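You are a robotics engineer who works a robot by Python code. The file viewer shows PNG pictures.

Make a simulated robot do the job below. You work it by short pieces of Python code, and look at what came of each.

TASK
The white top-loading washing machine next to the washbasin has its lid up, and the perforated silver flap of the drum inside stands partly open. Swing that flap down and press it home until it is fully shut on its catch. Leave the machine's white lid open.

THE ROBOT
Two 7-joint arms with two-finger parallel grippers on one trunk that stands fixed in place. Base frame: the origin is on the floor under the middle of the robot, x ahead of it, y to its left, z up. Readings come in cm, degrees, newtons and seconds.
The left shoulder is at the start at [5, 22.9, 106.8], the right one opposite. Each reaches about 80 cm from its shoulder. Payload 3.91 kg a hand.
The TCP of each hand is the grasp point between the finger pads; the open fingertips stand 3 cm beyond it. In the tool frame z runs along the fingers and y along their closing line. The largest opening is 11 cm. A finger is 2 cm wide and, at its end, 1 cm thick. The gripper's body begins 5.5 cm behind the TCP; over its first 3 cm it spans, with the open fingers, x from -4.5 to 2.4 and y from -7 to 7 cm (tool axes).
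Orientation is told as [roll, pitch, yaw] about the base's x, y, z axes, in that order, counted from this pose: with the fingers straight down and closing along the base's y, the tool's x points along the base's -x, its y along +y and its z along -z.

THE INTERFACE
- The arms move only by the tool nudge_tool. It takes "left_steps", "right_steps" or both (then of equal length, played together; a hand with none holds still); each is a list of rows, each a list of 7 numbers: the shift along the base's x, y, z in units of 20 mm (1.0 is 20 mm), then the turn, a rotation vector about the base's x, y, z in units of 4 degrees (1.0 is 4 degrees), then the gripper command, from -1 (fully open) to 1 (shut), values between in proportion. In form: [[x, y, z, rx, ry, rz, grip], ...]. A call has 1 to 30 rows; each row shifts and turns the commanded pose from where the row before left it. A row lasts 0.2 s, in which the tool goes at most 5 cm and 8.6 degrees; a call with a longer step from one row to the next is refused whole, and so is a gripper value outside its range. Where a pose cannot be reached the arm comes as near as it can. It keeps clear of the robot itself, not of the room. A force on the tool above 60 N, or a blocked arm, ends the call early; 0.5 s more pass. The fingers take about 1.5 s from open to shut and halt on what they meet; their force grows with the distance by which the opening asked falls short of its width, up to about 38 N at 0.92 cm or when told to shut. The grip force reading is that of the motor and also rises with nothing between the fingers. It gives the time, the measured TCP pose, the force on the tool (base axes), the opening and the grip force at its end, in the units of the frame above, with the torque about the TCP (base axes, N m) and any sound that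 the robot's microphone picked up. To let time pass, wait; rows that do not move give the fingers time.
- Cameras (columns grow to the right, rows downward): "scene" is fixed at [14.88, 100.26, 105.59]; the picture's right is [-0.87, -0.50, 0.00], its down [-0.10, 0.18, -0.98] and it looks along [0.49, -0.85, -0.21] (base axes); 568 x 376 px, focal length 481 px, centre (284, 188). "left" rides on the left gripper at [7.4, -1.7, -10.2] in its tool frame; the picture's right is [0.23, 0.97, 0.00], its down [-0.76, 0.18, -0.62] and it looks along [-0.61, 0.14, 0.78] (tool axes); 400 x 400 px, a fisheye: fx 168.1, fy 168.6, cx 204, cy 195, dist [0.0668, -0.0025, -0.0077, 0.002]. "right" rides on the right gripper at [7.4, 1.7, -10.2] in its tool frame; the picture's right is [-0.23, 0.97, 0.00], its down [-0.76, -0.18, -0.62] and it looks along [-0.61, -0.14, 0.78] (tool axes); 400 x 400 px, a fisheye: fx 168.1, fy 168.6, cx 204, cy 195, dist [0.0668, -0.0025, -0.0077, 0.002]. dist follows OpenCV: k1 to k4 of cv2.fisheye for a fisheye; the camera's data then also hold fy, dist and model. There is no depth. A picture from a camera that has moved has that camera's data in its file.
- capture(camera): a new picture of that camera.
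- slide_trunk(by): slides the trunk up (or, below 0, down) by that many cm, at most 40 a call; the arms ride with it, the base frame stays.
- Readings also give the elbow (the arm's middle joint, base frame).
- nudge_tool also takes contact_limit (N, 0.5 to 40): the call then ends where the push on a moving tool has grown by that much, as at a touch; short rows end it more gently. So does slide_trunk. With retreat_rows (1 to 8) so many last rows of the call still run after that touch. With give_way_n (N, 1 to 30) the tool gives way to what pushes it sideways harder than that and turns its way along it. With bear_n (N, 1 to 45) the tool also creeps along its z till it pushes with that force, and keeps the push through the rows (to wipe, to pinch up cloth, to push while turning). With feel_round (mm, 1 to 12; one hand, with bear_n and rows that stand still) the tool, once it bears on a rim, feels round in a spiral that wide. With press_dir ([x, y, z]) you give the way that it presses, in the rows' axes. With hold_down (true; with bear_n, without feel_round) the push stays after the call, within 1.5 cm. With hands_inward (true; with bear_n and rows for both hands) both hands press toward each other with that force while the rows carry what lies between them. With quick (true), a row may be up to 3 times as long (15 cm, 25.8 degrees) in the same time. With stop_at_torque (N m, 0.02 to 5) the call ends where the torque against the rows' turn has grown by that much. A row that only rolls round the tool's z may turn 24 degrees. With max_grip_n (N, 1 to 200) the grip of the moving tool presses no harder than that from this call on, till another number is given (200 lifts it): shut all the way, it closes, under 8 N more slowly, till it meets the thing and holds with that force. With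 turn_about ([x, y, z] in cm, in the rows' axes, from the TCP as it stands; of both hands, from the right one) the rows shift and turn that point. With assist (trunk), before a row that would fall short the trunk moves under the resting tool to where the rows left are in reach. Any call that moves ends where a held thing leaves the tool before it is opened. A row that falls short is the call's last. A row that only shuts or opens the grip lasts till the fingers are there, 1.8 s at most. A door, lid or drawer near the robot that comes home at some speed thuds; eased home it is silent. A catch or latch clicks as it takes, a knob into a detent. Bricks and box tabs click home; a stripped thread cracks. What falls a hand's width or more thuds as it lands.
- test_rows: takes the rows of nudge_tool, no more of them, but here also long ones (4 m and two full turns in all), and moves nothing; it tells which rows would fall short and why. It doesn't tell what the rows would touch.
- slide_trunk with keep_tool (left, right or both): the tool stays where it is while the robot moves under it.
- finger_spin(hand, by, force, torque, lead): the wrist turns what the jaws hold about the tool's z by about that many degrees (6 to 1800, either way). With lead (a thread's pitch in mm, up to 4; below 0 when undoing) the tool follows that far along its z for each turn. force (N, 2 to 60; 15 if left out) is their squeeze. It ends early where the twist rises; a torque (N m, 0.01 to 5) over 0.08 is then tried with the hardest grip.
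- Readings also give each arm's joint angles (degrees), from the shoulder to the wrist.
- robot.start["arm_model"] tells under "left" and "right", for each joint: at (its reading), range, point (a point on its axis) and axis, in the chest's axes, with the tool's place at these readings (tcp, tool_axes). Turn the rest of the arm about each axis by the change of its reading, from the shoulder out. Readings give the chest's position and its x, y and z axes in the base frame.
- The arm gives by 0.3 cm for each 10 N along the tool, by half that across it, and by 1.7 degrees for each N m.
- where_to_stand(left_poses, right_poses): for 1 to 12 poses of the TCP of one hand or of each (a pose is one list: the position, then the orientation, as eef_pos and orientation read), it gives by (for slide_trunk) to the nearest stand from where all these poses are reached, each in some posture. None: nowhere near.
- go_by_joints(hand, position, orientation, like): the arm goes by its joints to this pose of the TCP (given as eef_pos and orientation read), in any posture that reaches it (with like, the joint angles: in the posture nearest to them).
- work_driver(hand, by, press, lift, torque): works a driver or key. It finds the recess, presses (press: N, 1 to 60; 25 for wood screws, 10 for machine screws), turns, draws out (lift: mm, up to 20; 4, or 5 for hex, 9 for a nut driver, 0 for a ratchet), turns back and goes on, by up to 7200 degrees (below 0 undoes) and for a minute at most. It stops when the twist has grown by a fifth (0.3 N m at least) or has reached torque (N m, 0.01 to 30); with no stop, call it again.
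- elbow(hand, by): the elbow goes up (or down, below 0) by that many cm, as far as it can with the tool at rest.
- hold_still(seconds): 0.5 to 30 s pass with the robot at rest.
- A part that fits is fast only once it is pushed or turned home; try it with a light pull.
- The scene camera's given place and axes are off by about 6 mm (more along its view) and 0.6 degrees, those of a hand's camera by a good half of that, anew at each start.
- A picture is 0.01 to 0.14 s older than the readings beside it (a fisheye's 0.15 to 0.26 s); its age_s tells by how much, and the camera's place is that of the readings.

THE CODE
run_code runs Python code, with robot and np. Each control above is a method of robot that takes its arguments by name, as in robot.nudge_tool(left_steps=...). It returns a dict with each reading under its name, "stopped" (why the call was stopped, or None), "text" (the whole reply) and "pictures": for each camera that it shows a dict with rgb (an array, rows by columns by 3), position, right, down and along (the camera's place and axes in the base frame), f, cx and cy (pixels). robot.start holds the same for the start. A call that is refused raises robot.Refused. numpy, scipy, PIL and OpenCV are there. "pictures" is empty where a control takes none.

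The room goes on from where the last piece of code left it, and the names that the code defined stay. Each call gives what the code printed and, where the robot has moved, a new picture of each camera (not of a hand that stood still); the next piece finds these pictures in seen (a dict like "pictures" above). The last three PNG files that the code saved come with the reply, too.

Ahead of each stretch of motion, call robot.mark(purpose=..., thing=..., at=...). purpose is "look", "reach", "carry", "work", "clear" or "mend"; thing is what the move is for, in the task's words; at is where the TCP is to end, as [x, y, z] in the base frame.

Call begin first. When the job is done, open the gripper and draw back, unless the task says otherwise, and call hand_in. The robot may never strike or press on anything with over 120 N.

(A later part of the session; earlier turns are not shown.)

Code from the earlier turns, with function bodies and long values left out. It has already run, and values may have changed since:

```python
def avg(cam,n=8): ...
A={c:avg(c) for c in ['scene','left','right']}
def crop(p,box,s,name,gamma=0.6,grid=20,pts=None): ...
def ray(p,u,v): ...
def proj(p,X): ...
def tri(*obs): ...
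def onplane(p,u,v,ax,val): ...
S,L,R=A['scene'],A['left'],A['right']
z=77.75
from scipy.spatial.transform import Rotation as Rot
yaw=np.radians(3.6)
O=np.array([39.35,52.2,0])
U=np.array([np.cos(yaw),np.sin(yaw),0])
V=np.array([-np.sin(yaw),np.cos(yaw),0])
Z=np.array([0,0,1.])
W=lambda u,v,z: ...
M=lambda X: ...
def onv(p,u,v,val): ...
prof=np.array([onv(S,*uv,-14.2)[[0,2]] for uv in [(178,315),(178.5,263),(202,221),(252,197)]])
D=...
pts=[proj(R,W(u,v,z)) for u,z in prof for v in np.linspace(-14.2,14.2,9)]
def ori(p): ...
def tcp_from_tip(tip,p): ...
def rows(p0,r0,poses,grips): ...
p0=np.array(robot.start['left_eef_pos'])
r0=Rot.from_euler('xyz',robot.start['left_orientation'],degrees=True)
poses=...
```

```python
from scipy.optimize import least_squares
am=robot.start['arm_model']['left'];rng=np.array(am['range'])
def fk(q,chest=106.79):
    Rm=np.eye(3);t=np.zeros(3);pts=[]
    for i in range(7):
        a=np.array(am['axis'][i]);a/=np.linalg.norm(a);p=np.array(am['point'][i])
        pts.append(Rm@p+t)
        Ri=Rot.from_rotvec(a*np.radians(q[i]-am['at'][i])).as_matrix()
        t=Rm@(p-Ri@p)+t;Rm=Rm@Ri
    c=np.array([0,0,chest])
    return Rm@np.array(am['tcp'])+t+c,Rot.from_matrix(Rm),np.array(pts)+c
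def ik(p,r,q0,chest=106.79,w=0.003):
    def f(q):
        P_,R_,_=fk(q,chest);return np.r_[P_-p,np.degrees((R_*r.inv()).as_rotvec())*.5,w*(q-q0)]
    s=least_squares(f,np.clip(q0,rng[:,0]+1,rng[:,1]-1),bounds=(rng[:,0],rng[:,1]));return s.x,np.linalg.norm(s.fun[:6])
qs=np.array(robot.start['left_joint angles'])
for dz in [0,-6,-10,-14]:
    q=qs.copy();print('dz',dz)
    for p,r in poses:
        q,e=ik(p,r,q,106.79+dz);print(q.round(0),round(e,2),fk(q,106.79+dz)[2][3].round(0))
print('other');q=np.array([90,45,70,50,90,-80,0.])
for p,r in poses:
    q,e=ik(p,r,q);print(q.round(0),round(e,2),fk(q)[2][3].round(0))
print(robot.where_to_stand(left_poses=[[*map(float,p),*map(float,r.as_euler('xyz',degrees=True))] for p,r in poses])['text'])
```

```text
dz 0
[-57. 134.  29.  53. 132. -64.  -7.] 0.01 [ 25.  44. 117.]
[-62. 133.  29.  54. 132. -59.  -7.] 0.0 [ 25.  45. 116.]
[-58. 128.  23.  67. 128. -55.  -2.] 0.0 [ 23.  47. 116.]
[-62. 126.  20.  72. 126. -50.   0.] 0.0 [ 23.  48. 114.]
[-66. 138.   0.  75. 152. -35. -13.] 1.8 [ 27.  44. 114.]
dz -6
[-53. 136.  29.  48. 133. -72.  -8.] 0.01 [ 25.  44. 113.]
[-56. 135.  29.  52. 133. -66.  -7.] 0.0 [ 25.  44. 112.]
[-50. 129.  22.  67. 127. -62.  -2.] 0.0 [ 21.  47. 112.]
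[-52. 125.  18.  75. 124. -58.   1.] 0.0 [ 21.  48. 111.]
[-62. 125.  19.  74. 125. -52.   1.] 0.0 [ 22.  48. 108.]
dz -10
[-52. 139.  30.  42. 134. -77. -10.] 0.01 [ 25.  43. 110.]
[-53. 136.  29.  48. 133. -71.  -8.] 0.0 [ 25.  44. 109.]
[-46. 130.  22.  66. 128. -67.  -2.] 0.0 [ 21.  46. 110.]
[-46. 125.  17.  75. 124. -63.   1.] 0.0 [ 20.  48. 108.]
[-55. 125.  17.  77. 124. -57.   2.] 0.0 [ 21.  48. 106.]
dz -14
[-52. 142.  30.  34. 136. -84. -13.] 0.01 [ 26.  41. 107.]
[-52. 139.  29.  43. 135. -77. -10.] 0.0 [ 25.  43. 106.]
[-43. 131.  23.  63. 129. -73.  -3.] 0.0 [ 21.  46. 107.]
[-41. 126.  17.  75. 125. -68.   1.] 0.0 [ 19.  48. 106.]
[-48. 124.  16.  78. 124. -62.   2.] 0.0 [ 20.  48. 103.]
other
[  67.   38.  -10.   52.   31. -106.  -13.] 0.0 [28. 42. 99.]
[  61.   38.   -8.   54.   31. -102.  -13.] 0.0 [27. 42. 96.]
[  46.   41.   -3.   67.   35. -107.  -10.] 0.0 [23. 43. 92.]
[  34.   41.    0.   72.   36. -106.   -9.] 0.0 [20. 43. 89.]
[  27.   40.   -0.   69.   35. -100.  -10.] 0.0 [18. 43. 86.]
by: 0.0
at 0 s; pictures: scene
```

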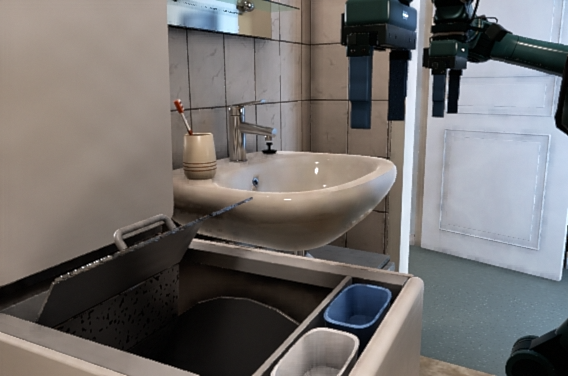

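```python
pre=tcp_from_tip(W(20.3,-1,90.3),-15)
robot.mark(purpose='reach',thing='perforated silver flap of the drum',at=[float(x) for x in pre])
r=robot.slide_trunk(by=-8);print(r['text'])
p0=np.array(r['left_eef_pos']);r0=Rot.from_euler('xyz',r['left_orientation'],degrees=True)
poses=[(tcp_from_tip(W(u,-1,z),p),ori(p)) for u,z,p in [(20.3,90.3,-15),(19.5,86.5,-15),(14,82,-10),(9.5,75.5,-4),(7,67,0)]]
print(robot.test_rows(left_steps=rows(p0,r0,poses,[1]*5))['text'])
```

```text
time_s: 1.5
left_eef_pos: [33.6, 46.03, 96.22]
left_orientation: [0.0, -0.1, 0.0]
left_ft_force: [0.1, -0.3, -0.2]
left_moment: [0.01, -0.01, 0.0]
left_width: 11.02
left_grip_force: 0.0
left_joint angles: [12.9, 108.8, 2.9, 105.5, 112.4, -100.1, 15.9]
left_elbow: [4.64, 52.33, 108.87]
right_eef_pos: [34.8, 5.17, 94.61]
right_orientation: [0.1, 0.0, 0.0]
right_ft_force: [0.7, 0.2, -0.1]
right_moment: [0.05, 0.0, 0.02]
right_width: 11.01
right_grip_force: 0.1
right_joint angles: [104.3, 5.8, -77.4, 96.6, -74.0, 101.8, -85.9]
right_elbow: [34.99, -24.22, 107.09]
trunk travel left (down, up): [-20.8, 29.5]
chest position: [-0.06, -0.14, 98.87]
chest axes: [[1.0, 0.0, 0.0], [0.0, 1.0, 0.0], [0.0, 0.0, 1.0]]
every row is in reach
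at 2 s; pictures: scene, right, left
```

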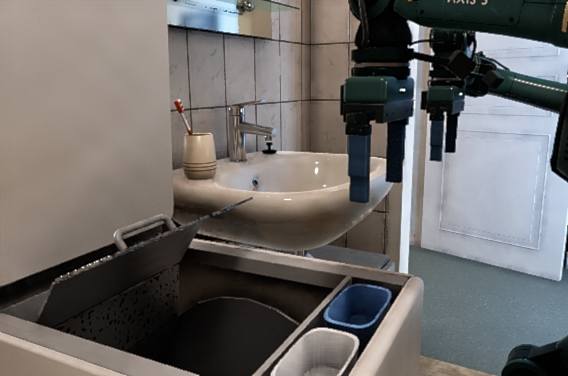

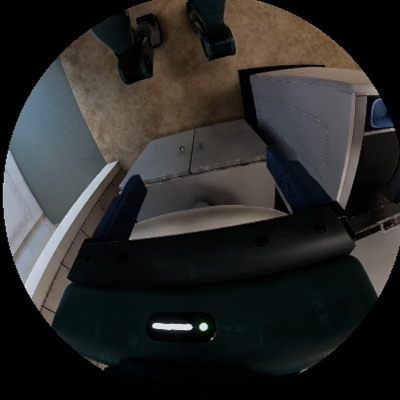

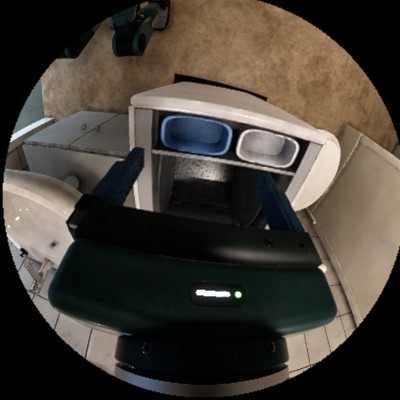

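```python
from scipy.spatial.transform import Slerp
n=12;ts=np.arange(1,n+1)/n;ss=ts*ts*(3-2*ts)
sl=Slerp([0,1],Rot.concatenate([r0,ori(-15)]))
ps=[(np.r_[(p0+(pre-p0)*s)[:2],p0[2]+(pre[2]-p0[2])*s**3],sl(s)) for s in ss]
r=robot.nudge_tool(left_steps=rows(p0,r0,ps,[1]*n));print(r['text'])
cp,cr=ps[-1]
S1=avg('scene',5);L1=avg('left',5)
crop(S1,(0,100,300,376),4,'a.png',pts=[proj(S1,W(20.3,-1,90.3))])
pts=[proj(L1,W(u,v,z)) for u,z in prof[2:] for v in np.linspace(-14.2,14.2,9)]
crop(L1,(40,0,380,260),4,'b.png',pts=pts)
```

```text
time_s: 4.4
left_eef_pos: [58.82, 52.36, 92.98]
left_orientation: [0.0, -14.8, 3.3]
left_ft_force: [0.4, -0.1, 0.2]
left_moment: [0.03, 0.02, -0.01]
left_width: 0.03
left_grip_force: 26.6
left_joint angles: [-56.0, 136.5, 34.5, 42.2, 130.7, -74.9, -10.6]
left_elbow: [25.28, 43.38, 110.56]
right_eef_pos: [34.64, 5.23, 94.62]
right_orientation: [0.0, 0.0, 0.0]
right_ft_force: [-0.6, -0.6, 1.0]
right_moment: [-0.02, 0.01, 0.01]
right_width: 11.01
right_grip_force: 0.0
right_joint angles: [104.2, 5.8, -77.4, 96.7, -74.0, 101.8, -85.9]
right_elbow: [34.99, -24.22, 107.09]
left joints allow a turn about the tool's z of: [160.0, -190.0]
trunk travel left (down, up): [-20.8, 29.5]
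chest position: [-0.07, -0.13, 98.87]
chest axes: [[1.0, 0.0, 0.0001], [0.0, 1.0, -0.0001], [-0.0001, 0.0001, 1.0]]
at 4 s; pictures: scene, left, a.png, b.png
```

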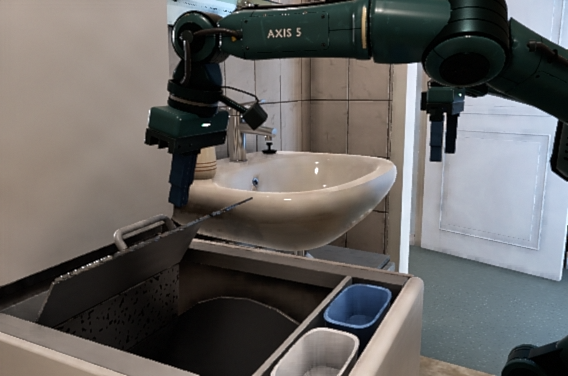

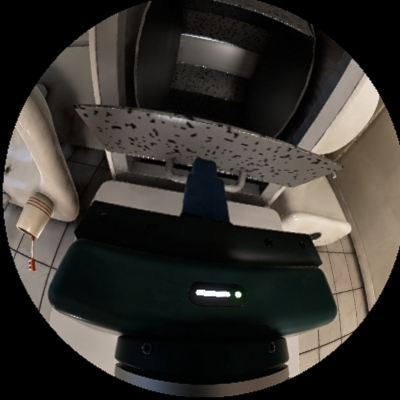

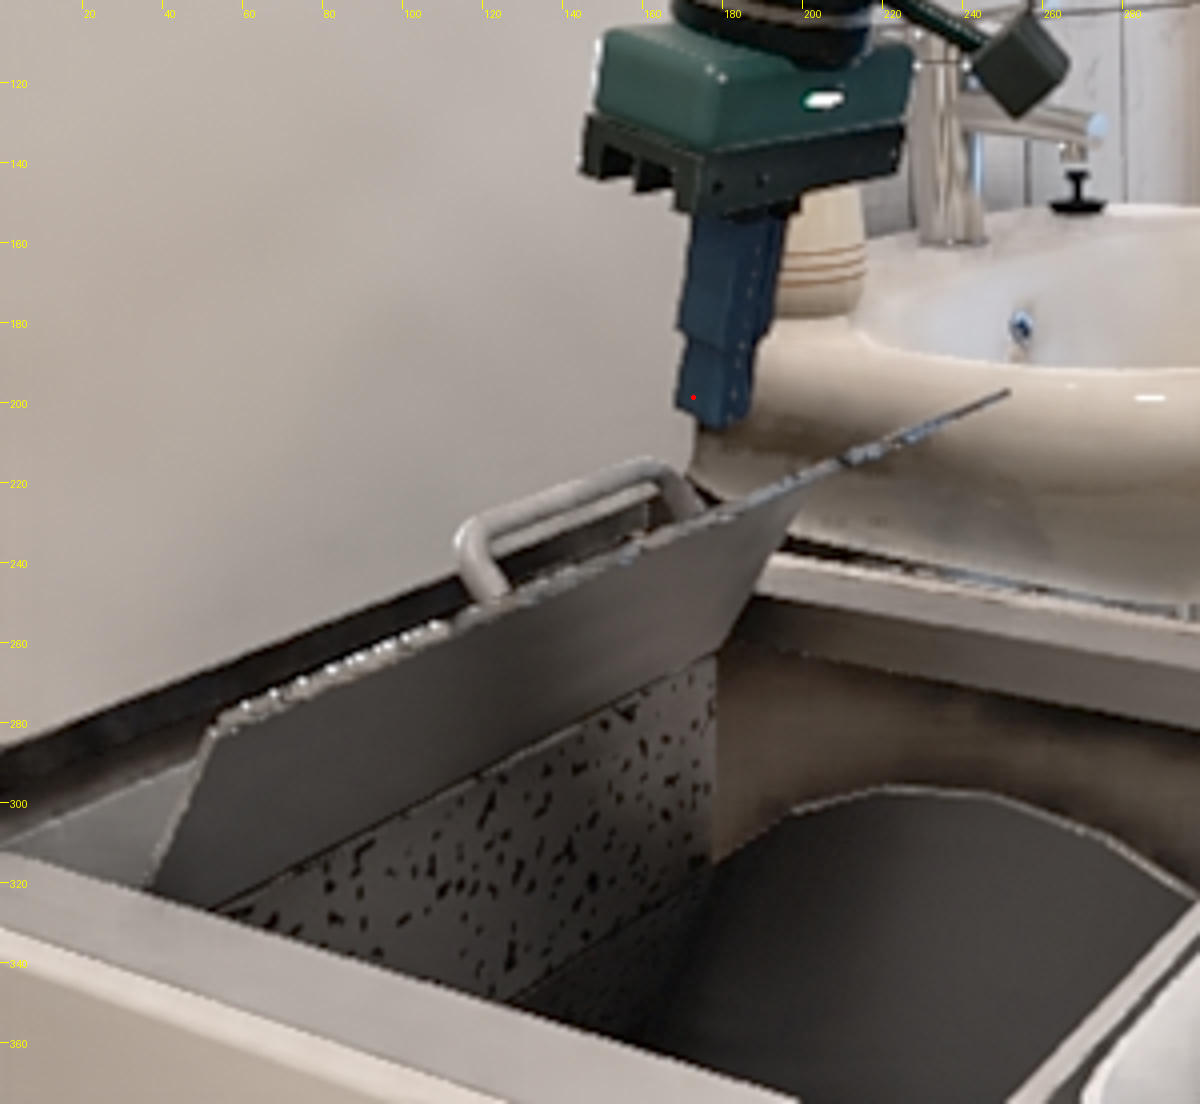

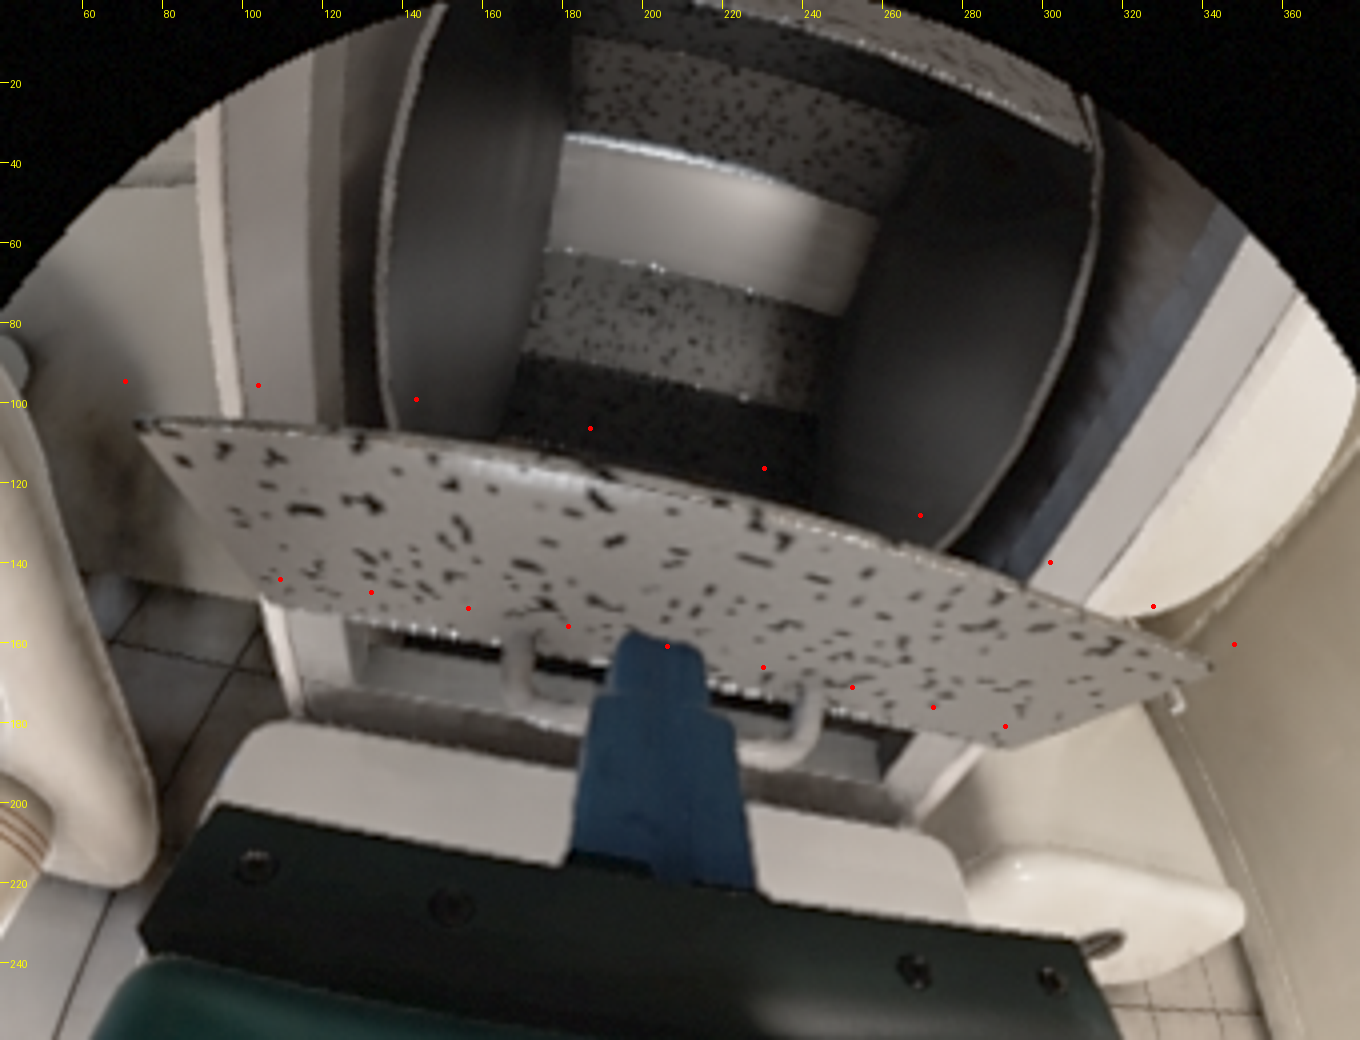

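```python
pm=np.array(r['left_eef_pos']);rm=Rot.from_euler('xyz',r['left_orientation'],degrees=True)
tip=pm+rm.apply([0,0,-3]);print(pre,pm,M(tip),proj(S1,tip),proj(S1,L1['position']))
for du,dv in [(0,0),(-4,-3)]:
  for nm,l,s in [('tipR',(74,105.5),(252,197)),('tipL',(342,166),(110,256)),('c2R',(105,149),(202,220)),('c2L',(293,186.5),(53,281)),('hR',(170,175),(162,216)),('hL',(239,186),(117,232))]:
    X,e=tri((L1,*l),(S,s[0]+du,s[1]+dv));print(nm,M(X).round(2),e)
  print([onv(S,a+du,b+dv,-14.2)[[0,2]] for a,b in [(178,315),(178.5,263),(248,298.5)]])
for nm,l,s in [('hR',(170,175),(367,211)),('hL',(239,186),(386,204))]:
    X,e=tri((L1,*l),(R,*s));print(nm,M(X).round(2),e)
print('lip',onv(L1,311,37,14.0))
print([onv(L1,*uv,14.2)[[0,2]] for uv in [(313.5,40),(312,65),(305,90),(293,113),(278,135)]])
print([onv(L1,*uv,-14.2)[[0,2]] for uv in [(148,3),(140,30),(135,60),(135,85),(138,105)]])
```

```text
[58.89780813 52.42786667 93.19777748] [58.82 52.36 92.98] [20.20795365 -1.06685965 90.07952983] [173.88744062 200.46871878] [245.27058429 121.46509493]
tipR [ 16.25 -14.45  88.15] [0.49, 0.49]
tipL [16.54 14.36 87.9 ] [0.15, 0.15]
c2R [ 26.3  -15.35  82.94] [0.16, 0.16]
c2L [25.6  14.67 83.58] [0.25, 0.25]
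hR [25.59 -4.53 86.48] [0.17, 0.17]
hL [25.3   4.61 86.52] [0.04, 0.04]
[array([31.38, 64.64]), array([30.68, 74.74]), array([16.59, 70.93])]
tipR [ 16.2  -13.73  88.78] [0.18, 0.18]
tipL [16.72 14.48 88.06] [0.11, 0.11]
c2R [ 26.38 -14.99  83.38] [0.25, 0.25]
c2L [25.81 14.81 83.74] [0.03, 0.03]
hR [25.87 -4.41 86.69] [0.2, 0.2]
hL [25.56  4.74 86.69] [0.28, 0.28]
[array([32.26, 65.04]), array([31.54, 75.16]), array([17.35, 71.31])]
hR [25.99 -4.5  86.25] [0.06, 0.06]
hL [25.91  4.81 86.2 ] [0.15, 0.15]
lip [ 4.   14.   65.24]
[array([ 4.44, 66.31]), array([ 9.05, 69.99]), array([13.54, 71.92]), array([18.31, 72.22]), array([24.03, 71.54])]
[array([ 6.49, 68.83]), array([11.1 , 71.04]), array([15.89, 72.42]), array([20.31, 72.25]), array([24.85, 70.83])]
at 4 s; pictures: none, as the robot has not moved
```

```python
H=np.array([32.,65.]);T=np.array([16.4,88.2]);C2=np.array([26.,83.3]);e=(C2-T)/np.linalg.norm(C2-T);nrm=np.array([-e[1],e[0]])
def rot2(a): a=np.radians(a);return np.array([[np.cos(a),-np.sin(a)],[np.sin(a),np.cos(a)]])
def arc(phi):
    p=-15+15*np.clip(phi/47,0,1)
    rel=np.radians(-27+phi+p)
    q=H+rot2(phi)@(T+4.1*e+abs(np.sin(rel))*nrm-H)
    return q,p
dense=[np.r_[20.25,90.1,-15.]]+[np.r_[arc(f)[0],arc(f)[1]] for f in np.linspace(1,47,47)]
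dense=np.array(dense);sL=np.r_[0,np.cumsum(np.linalg.norm(np.diff(dense[:,:2],axis=0),axis=1))];print(sL[-1],dense[[0,1,10,20,30,40,47]].round(1),arc(55))
w=np.array([.5,.8,.8,.8,.8,.9,1.1]+[1.3]*12+[1.1,.9,.6,.3]);sv=np.cumsum(w)/w.sum()*sL[-1]
ps=[]
for s in sv:
    u,z,p=[np.interp(s,sL,dense[:,i]) for i in range(3)];ps.append((tcp_from_tip(W(u,-1,z),p),ori(p)))
rw=rows(pm,rm,ps,[1]*len(ps))
t=robot.test_rows(left_steps=rw)['text'];print(t)
if 'every row' in t:
    robot.mark(purpose='work',thing='perforated silver flap of the drum',at=[float(x) for x in ps[-1][0]])
    r=robot.nudge_tool(left_steps=rw);print(r['text'],ps[-1][0])
    S2=avg('scene',4);L2=avg('left',4)
    crop(S2,(100,170,420,376),4,'a.png');crop(L2,(40,0,380,260),4,'b.png')
```

```text
23.425225604372212 [[ 20.2  90.1 -15. ]
 [ 20.   86.7 -14.7]
 [ 16.7  84.4 -11.8]
 [ 13.5  81.2  -8.6]
 [ 11.   77.5  -5.4]
 [  9.1  73.8  -2.2]
 [  8.1  71.1   0. ]] (array([ 7.44921546, 67.86514853]), np.float64(0.0))
every row is in reach
time_s: 9.4
left_eef_pos: [47.42, 51.61, 74.25]
left_orientation: [-0.1, -0.1, 4.0]
left_ft_force: [-1.6, 0.0, 1.2]
left_moment: [-0.01, 0.07, 0.0]
left_width: 0.03
left_grip_force: 26.1
left_joint angles: [-57.0, 123.3, 22.3, 72.3, 122.4, -61.0, 0.3]
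left_elbow: [20.71, 48.25, 106.86]
right_eef_pos: [34.64, 5.22, 94.62]
right_orientation: [0.1, 0.0, 0.0]
right_ft_force: [-0.1, 0.1, -0.2]
right_moment: [0.01, 0.01, -0.02]
right_width: 11.01
right_grip_force: 0.0
right_joint angles: [104.3, 5.8, -77.4, 96.6, -73.9, 101.9, -85.9]
right_elbow: [34.92, -24.08, 106.74]
left joints allow a turn about the tool's z of: [170.0, -190.0]
trunk travel left (down, up): [-20.8, 29.5]
chest position: [0.03, 0.02, 98.78]
chest axes: [[1.0, 0.0, 0.0001], [0.0, 1.0, 0.0], [-0.0001, 0.0, 1.0]] [47.52714688 51.7124853  74.13427796]
at 9 s; pictures: scene, left, a.png, b.png
```

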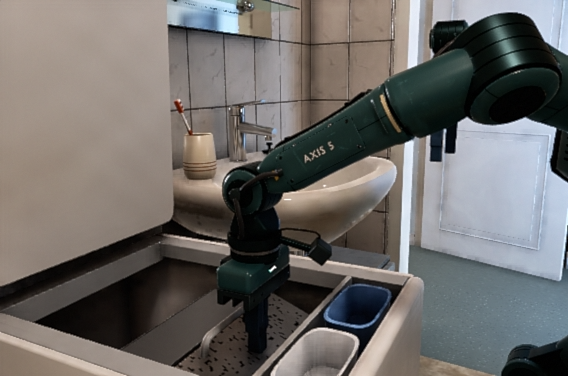

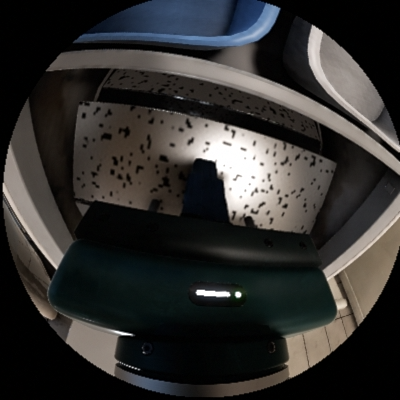

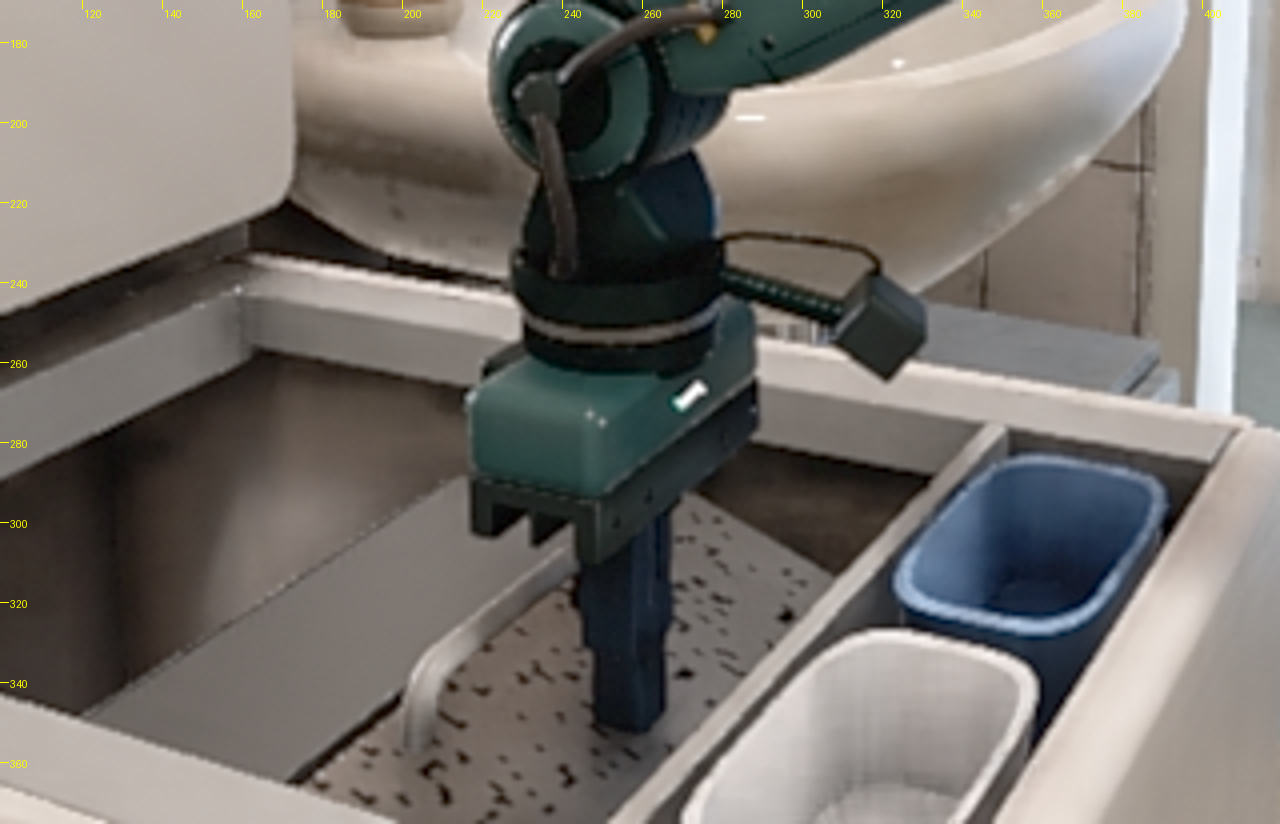

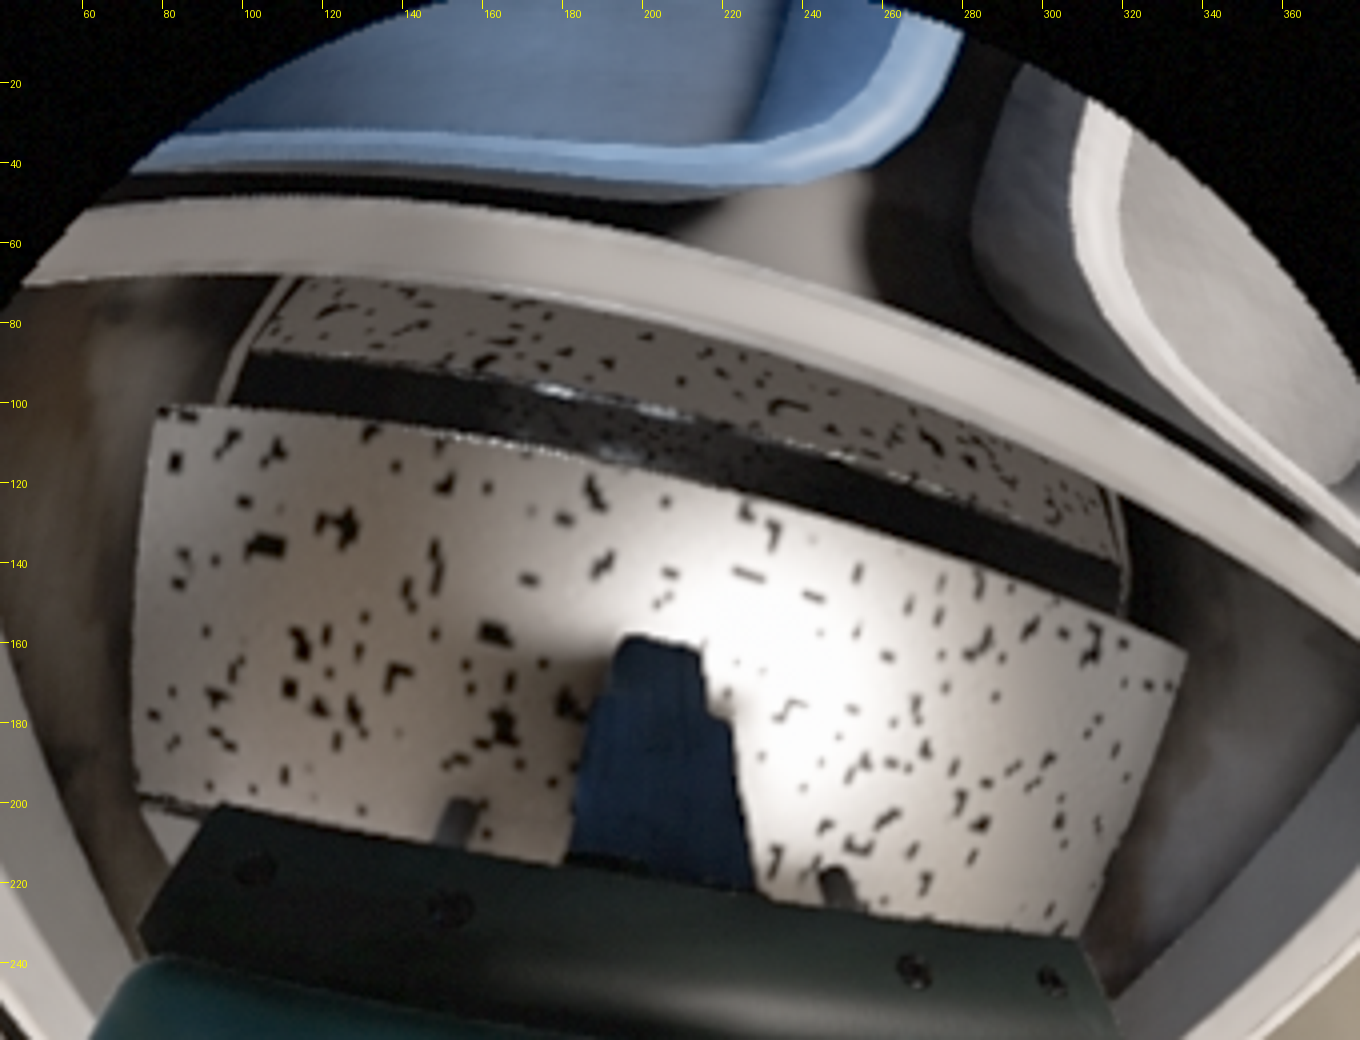

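```python
print('tip',onv(L2,78.5,101,-14.3),onv(L2,336,163,14.3))
print('lip',onv(L2,101,87,-14.0),onv(L2,319.5,141,14.0))
X,e_=tri((L2,319.5,141),(L1,311,37));print(M(X),e_)
print('divider',M(onplane(L2,200,77,2,77.75)),M(onplane(L2,204,59,2,77.75)),'cam',M(L2['position']),proj(S2,L2['position']),onv(S2,321,264,M(L2['position'])[1]))
```

```text
tip [  4.27 -14.3   69.15] [ 4.22 14.3  69.19]
lip [  3.34 -14.    65.27] [ 3.26 14.   64.84]
[ 3.56547849 14.94561351 63.52      ] [0.2, 0.2]
divider [ 0.83596097 -2.79801166 77.75      ] [ 0.1734959  -2.81645152 77.75      ] cam [ 0.83539928 -2.64767975 84.37      ] [308.77105526 258.72048082] [-0.8  -2.65 83.95]
at 9 s; pictures: none, as the robot has not moved
```

```python
cp,cr=ps[-1]
ph=[48.2,49.5,50.8,52,53,53.7]+list(np.arange(54.2,58.8,0.45))
ps2=[(tcp_from_tip(W(arc(f)[0][0],-1,arc(f)[0][1]),0),ori(0)) for f in ph]
rw=rows(cp,cr,ps2,[1]*len(ps2))
t=robot.test_rows(left_steps=rw)['text'];print(t,ps2[-1][0])
if 'every row' in t:
    robot.mark(purpose='work',thing='perforated silver flap of the drum',at=[float(x) for x in tcp_from_tip(W(arc(56)[0][0],-1,arc(56)[0][1]),0)])
    r=robot.nudge_tool(left_steps=rw,contact_limit=20);print(r['text'])
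    S3=avg('scene',3);L3=avg('left',3)
    crop(S3,(100,170,420,376),4,'a.png');crop(L3,(40,0,380,260),4,'b.png')
```

```text
every row is in reach [46.68451433 51.65947136 69.32252397]
time_s: 13.7
left_eef_pos: [46.72, 51.66, 70.22]
left_orientation: [-0.2, -0.3, 4.2]
left_ft_force: [-1.1, 0.1, 3.6]
left_moment: [-0.01, -0.01, 0.0]
left_width: 0.03
left_grip_force: 26.8
left_joint angles: [-62.6, 122.9, 23.2, 72.4, 122.2, -55.8, 0.5]
left_elbow: [21.28, 48.53, 104.92]
right_eef_pos: [34.63, 5.2, 94.64]
right_orientation: [0.1, 0.0, 0.0]
right_ft_force: [-0.1, -0.2, 0.2]
right_moment: [0.0, 0.0, 0.0]
right_width: 11.01
right_grip_force: 0.1
right_joint angles: [104.3, 5.8, -77.3, 96.6, -73.9, 101.9, -85.9]
right_elbow: [34.92, -24.08, 106.74]
left joints allow a turn about the tool's z of: [170.0, -190.0]
trunk travel left (down, up): [-20.8, 29.5]
chest position: [0.01, 0.0, 98.76]
chest axes: [[1.0, 0.0, 0.0004], [0.0, 1.0, 0.0003], [-0.0004, -0.0003, 1.0]]
heard: click
stopped in row 17 (left hand): the force on the tool changed by as much as was asked; the commanded pose now lies on the row's line, as far along as the tool got
at 14 s; pictures: scene, left, a.png, b.png
```

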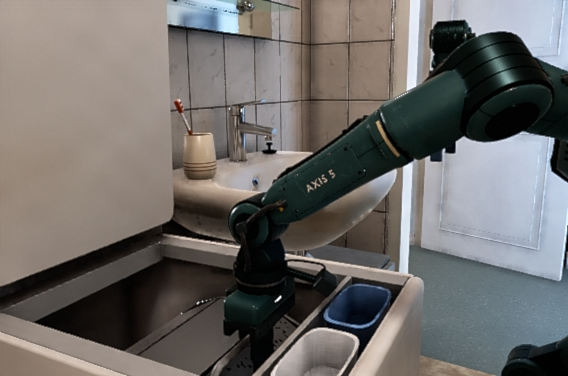

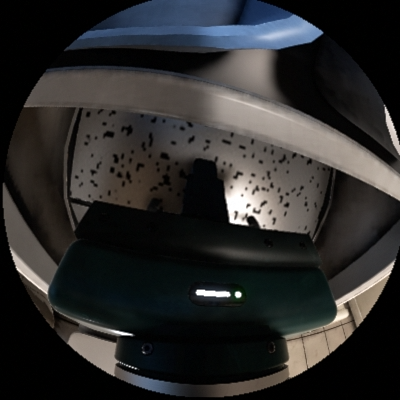

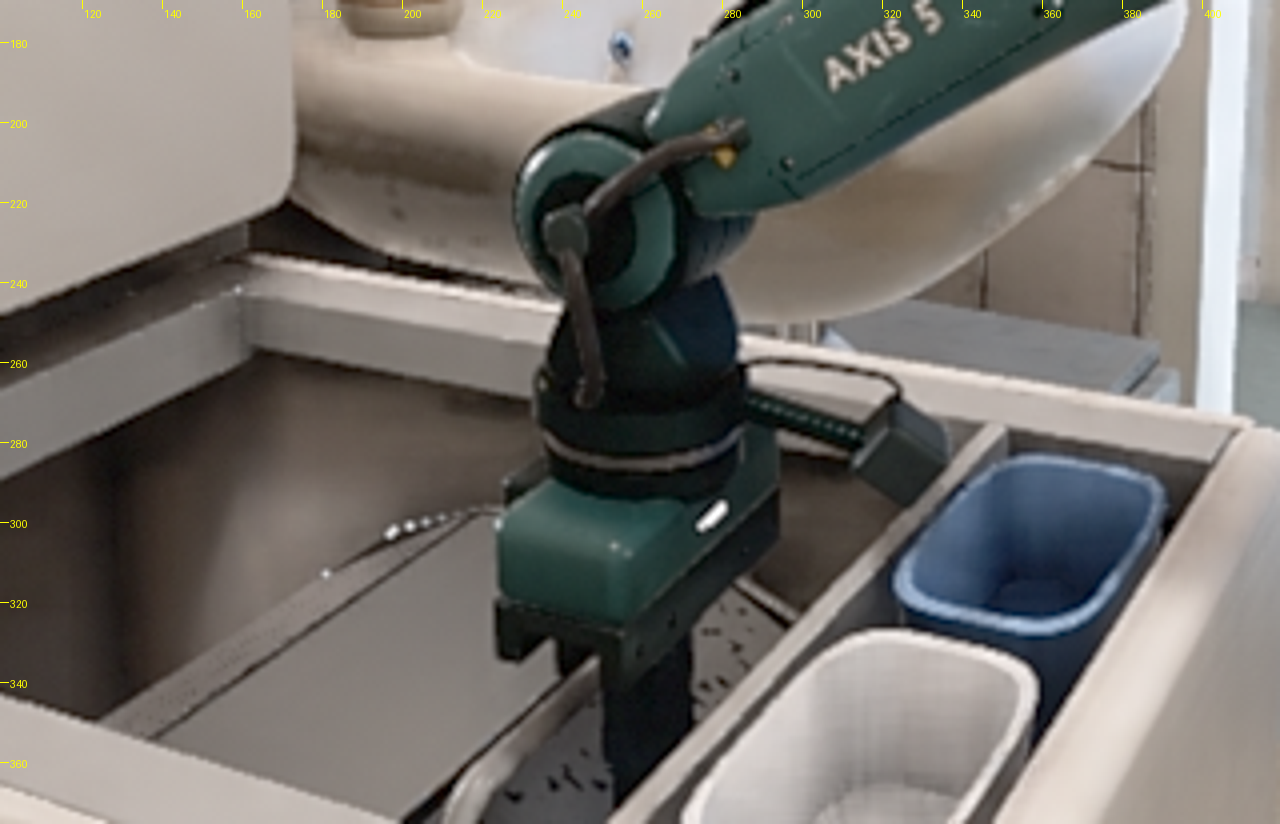

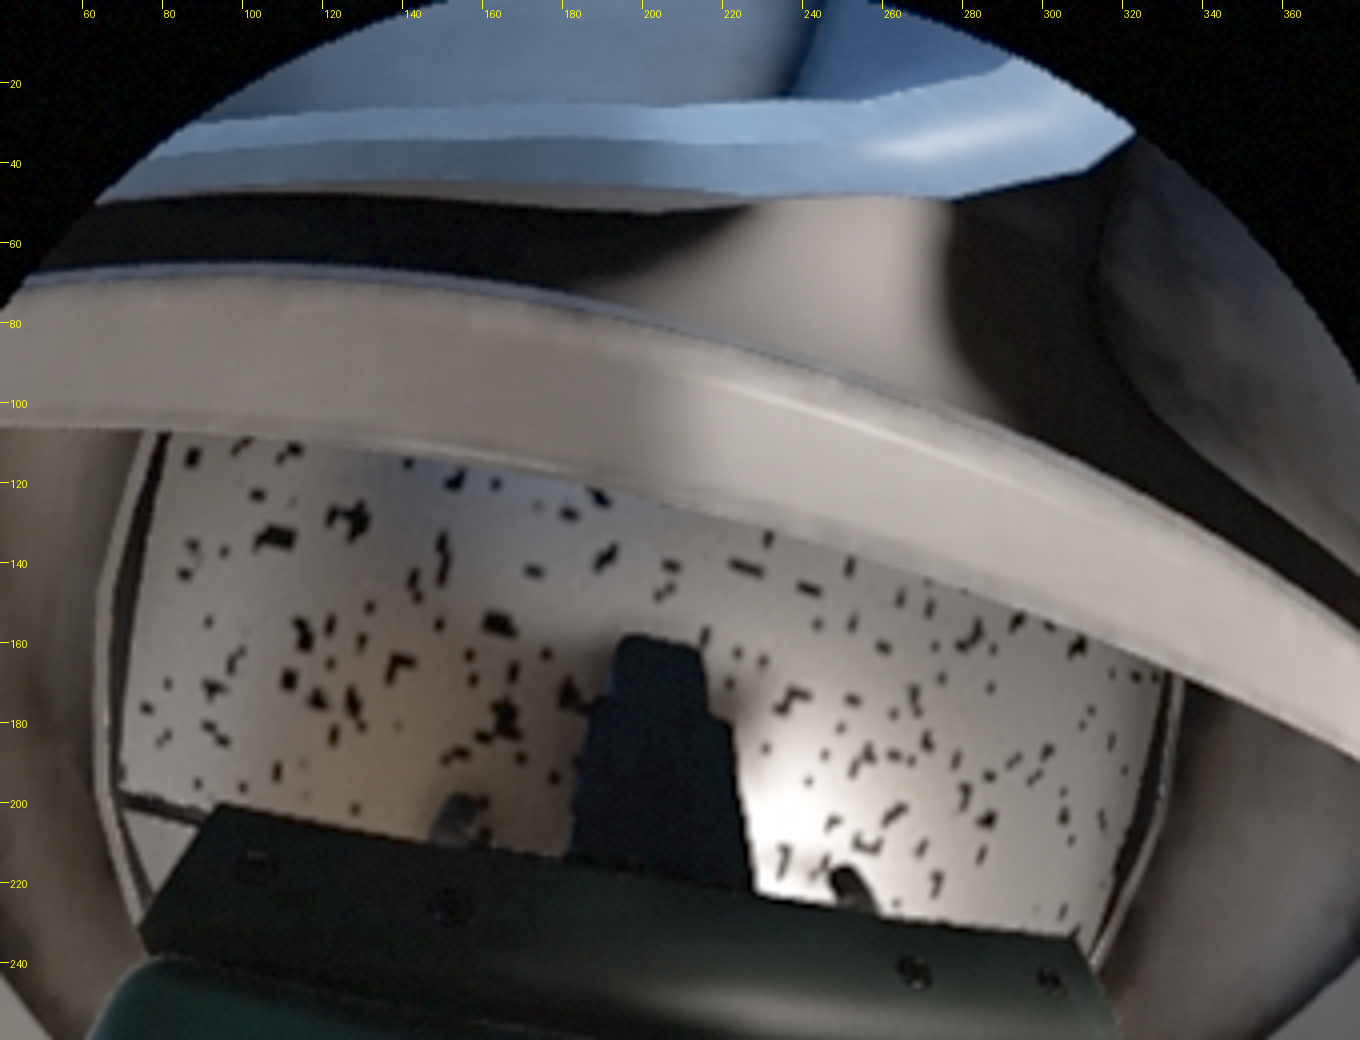

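```python
pm=np.array(r['left_eef_pos']);rm=Rot.from_euler('xyz',r['left_orientation'],degrees=True)
end=pm+np.array([0,0,25.])
n=12;ts=np.arange(1,n+1)/n;ss=ts*ts*(3-2*ts)
ps3=[(pm+(end-pm)*s,rm) for s in ss]
rw=rows(pm,rm,ps3,[1,1,1]+[-1]*9)
t=robot.test_rows(left_steps=rw)['text'];print(t)
if 'every row' in t:
    robot.mark(purpose='clear',thing='perforated silver flap of the drum',at=[float(x) for x in end])
    r=robot.nudge_tool(left_steps=rw);print(r['text'])
    S4=avg('scene',5);L4=avg('left',5)
    crop(S4,(100,170,420,376),4,'a.png');crop(L4,(100,40,330,240),6,'b.png')
```

```text
every row is in reach
time_s: 16.4
left_eef_pos: [46.7, 51.61, 95.11]
left_orientation: [-0.1, -0.3, 4.2]
left_ft_force: [0.5, 0.0, 0.0]
left_moment: [0.0, 0.02, -0.02]
left_width: 11.0
left_grip_force: 0.0
left_joint angles: [-33.1, 126.1, 24.0, 67.8, 122.8, -88.5, -0.7]
left_elbow: [16.86, 47.29, 113.5]
right_eef_pos: [34.65, 5.22, 94.62]
right_orientation: [0.1, 0.0, 0.0]
right_ft_force: [0.6, 0.3, 0.4]
right_moment: [0.0, 0.0, 0.01]
right_width: 11.01
right_grip_force: 0.0
right_joint angles: [104.3, 5.8, -77.4, 96.6, -73.9, 101.9, -85.9]
right_elbow: [34.92, -24.08, 106.74]
left joints allow a turn about the tool's z of: [170.0, -190.0]
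trunk travel left (down, up): [-20.8, 29.5]
chest position: [0.03, 0.01, 98.78]
chest axes: [[1.0, 0.0, 0.0001], [0.0, 1.0, 0.0001], [-0.0001, -0.0001, 1.0]]
at 16 s; pictures: scene, left, a.png, b.png
```

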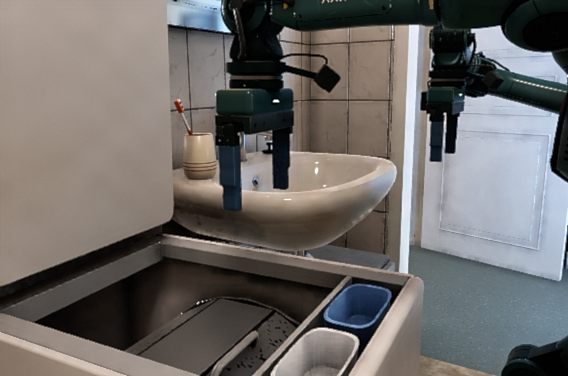

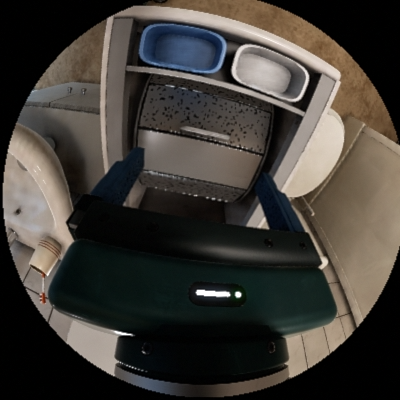

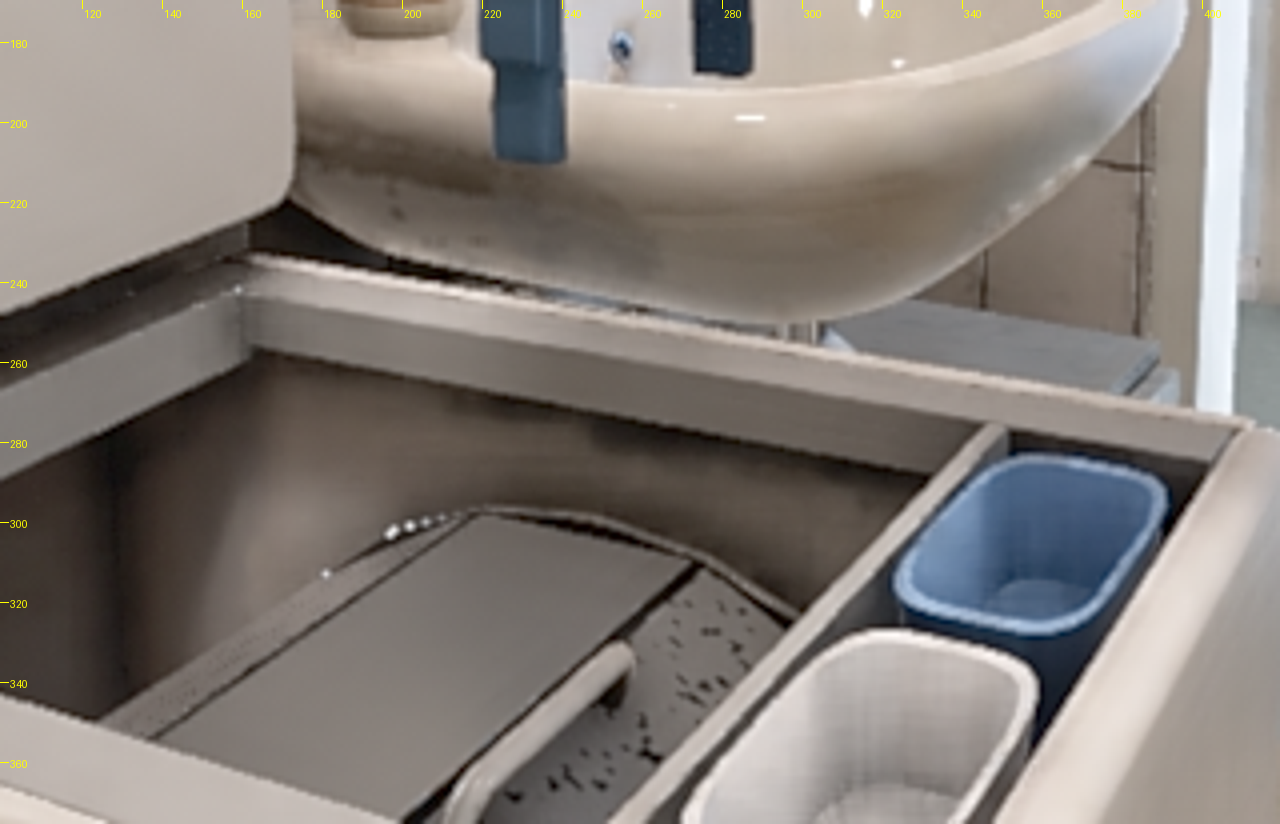

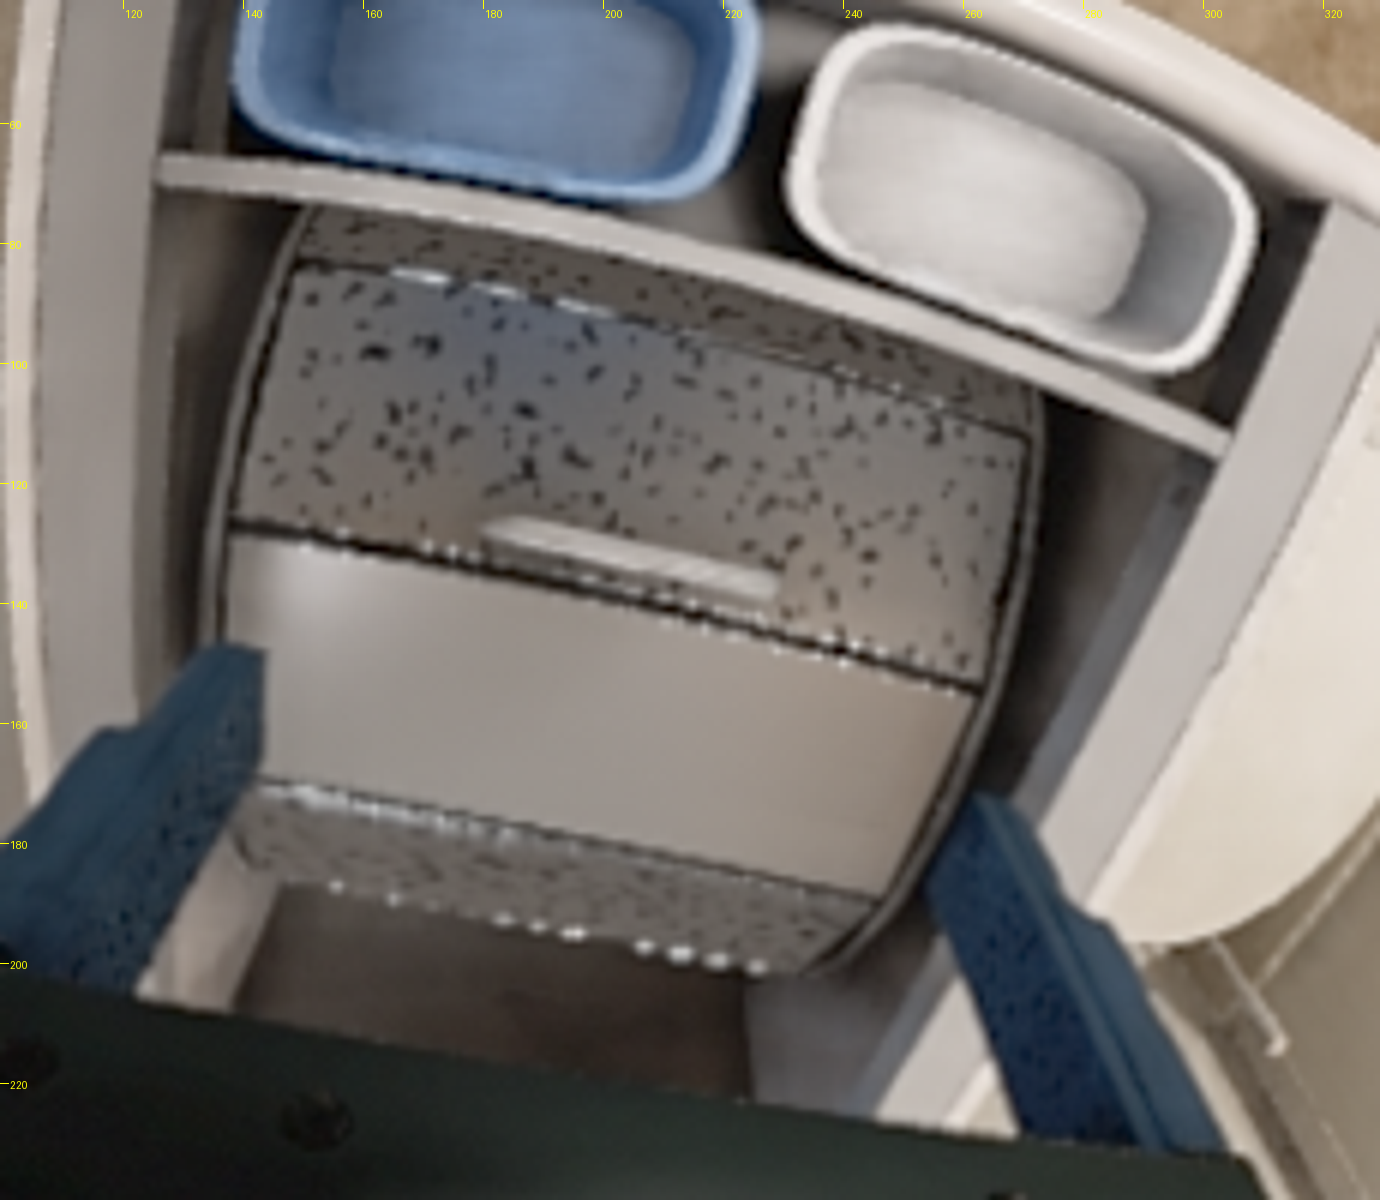

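Request:
hand_in()

```text
Handed in.
```

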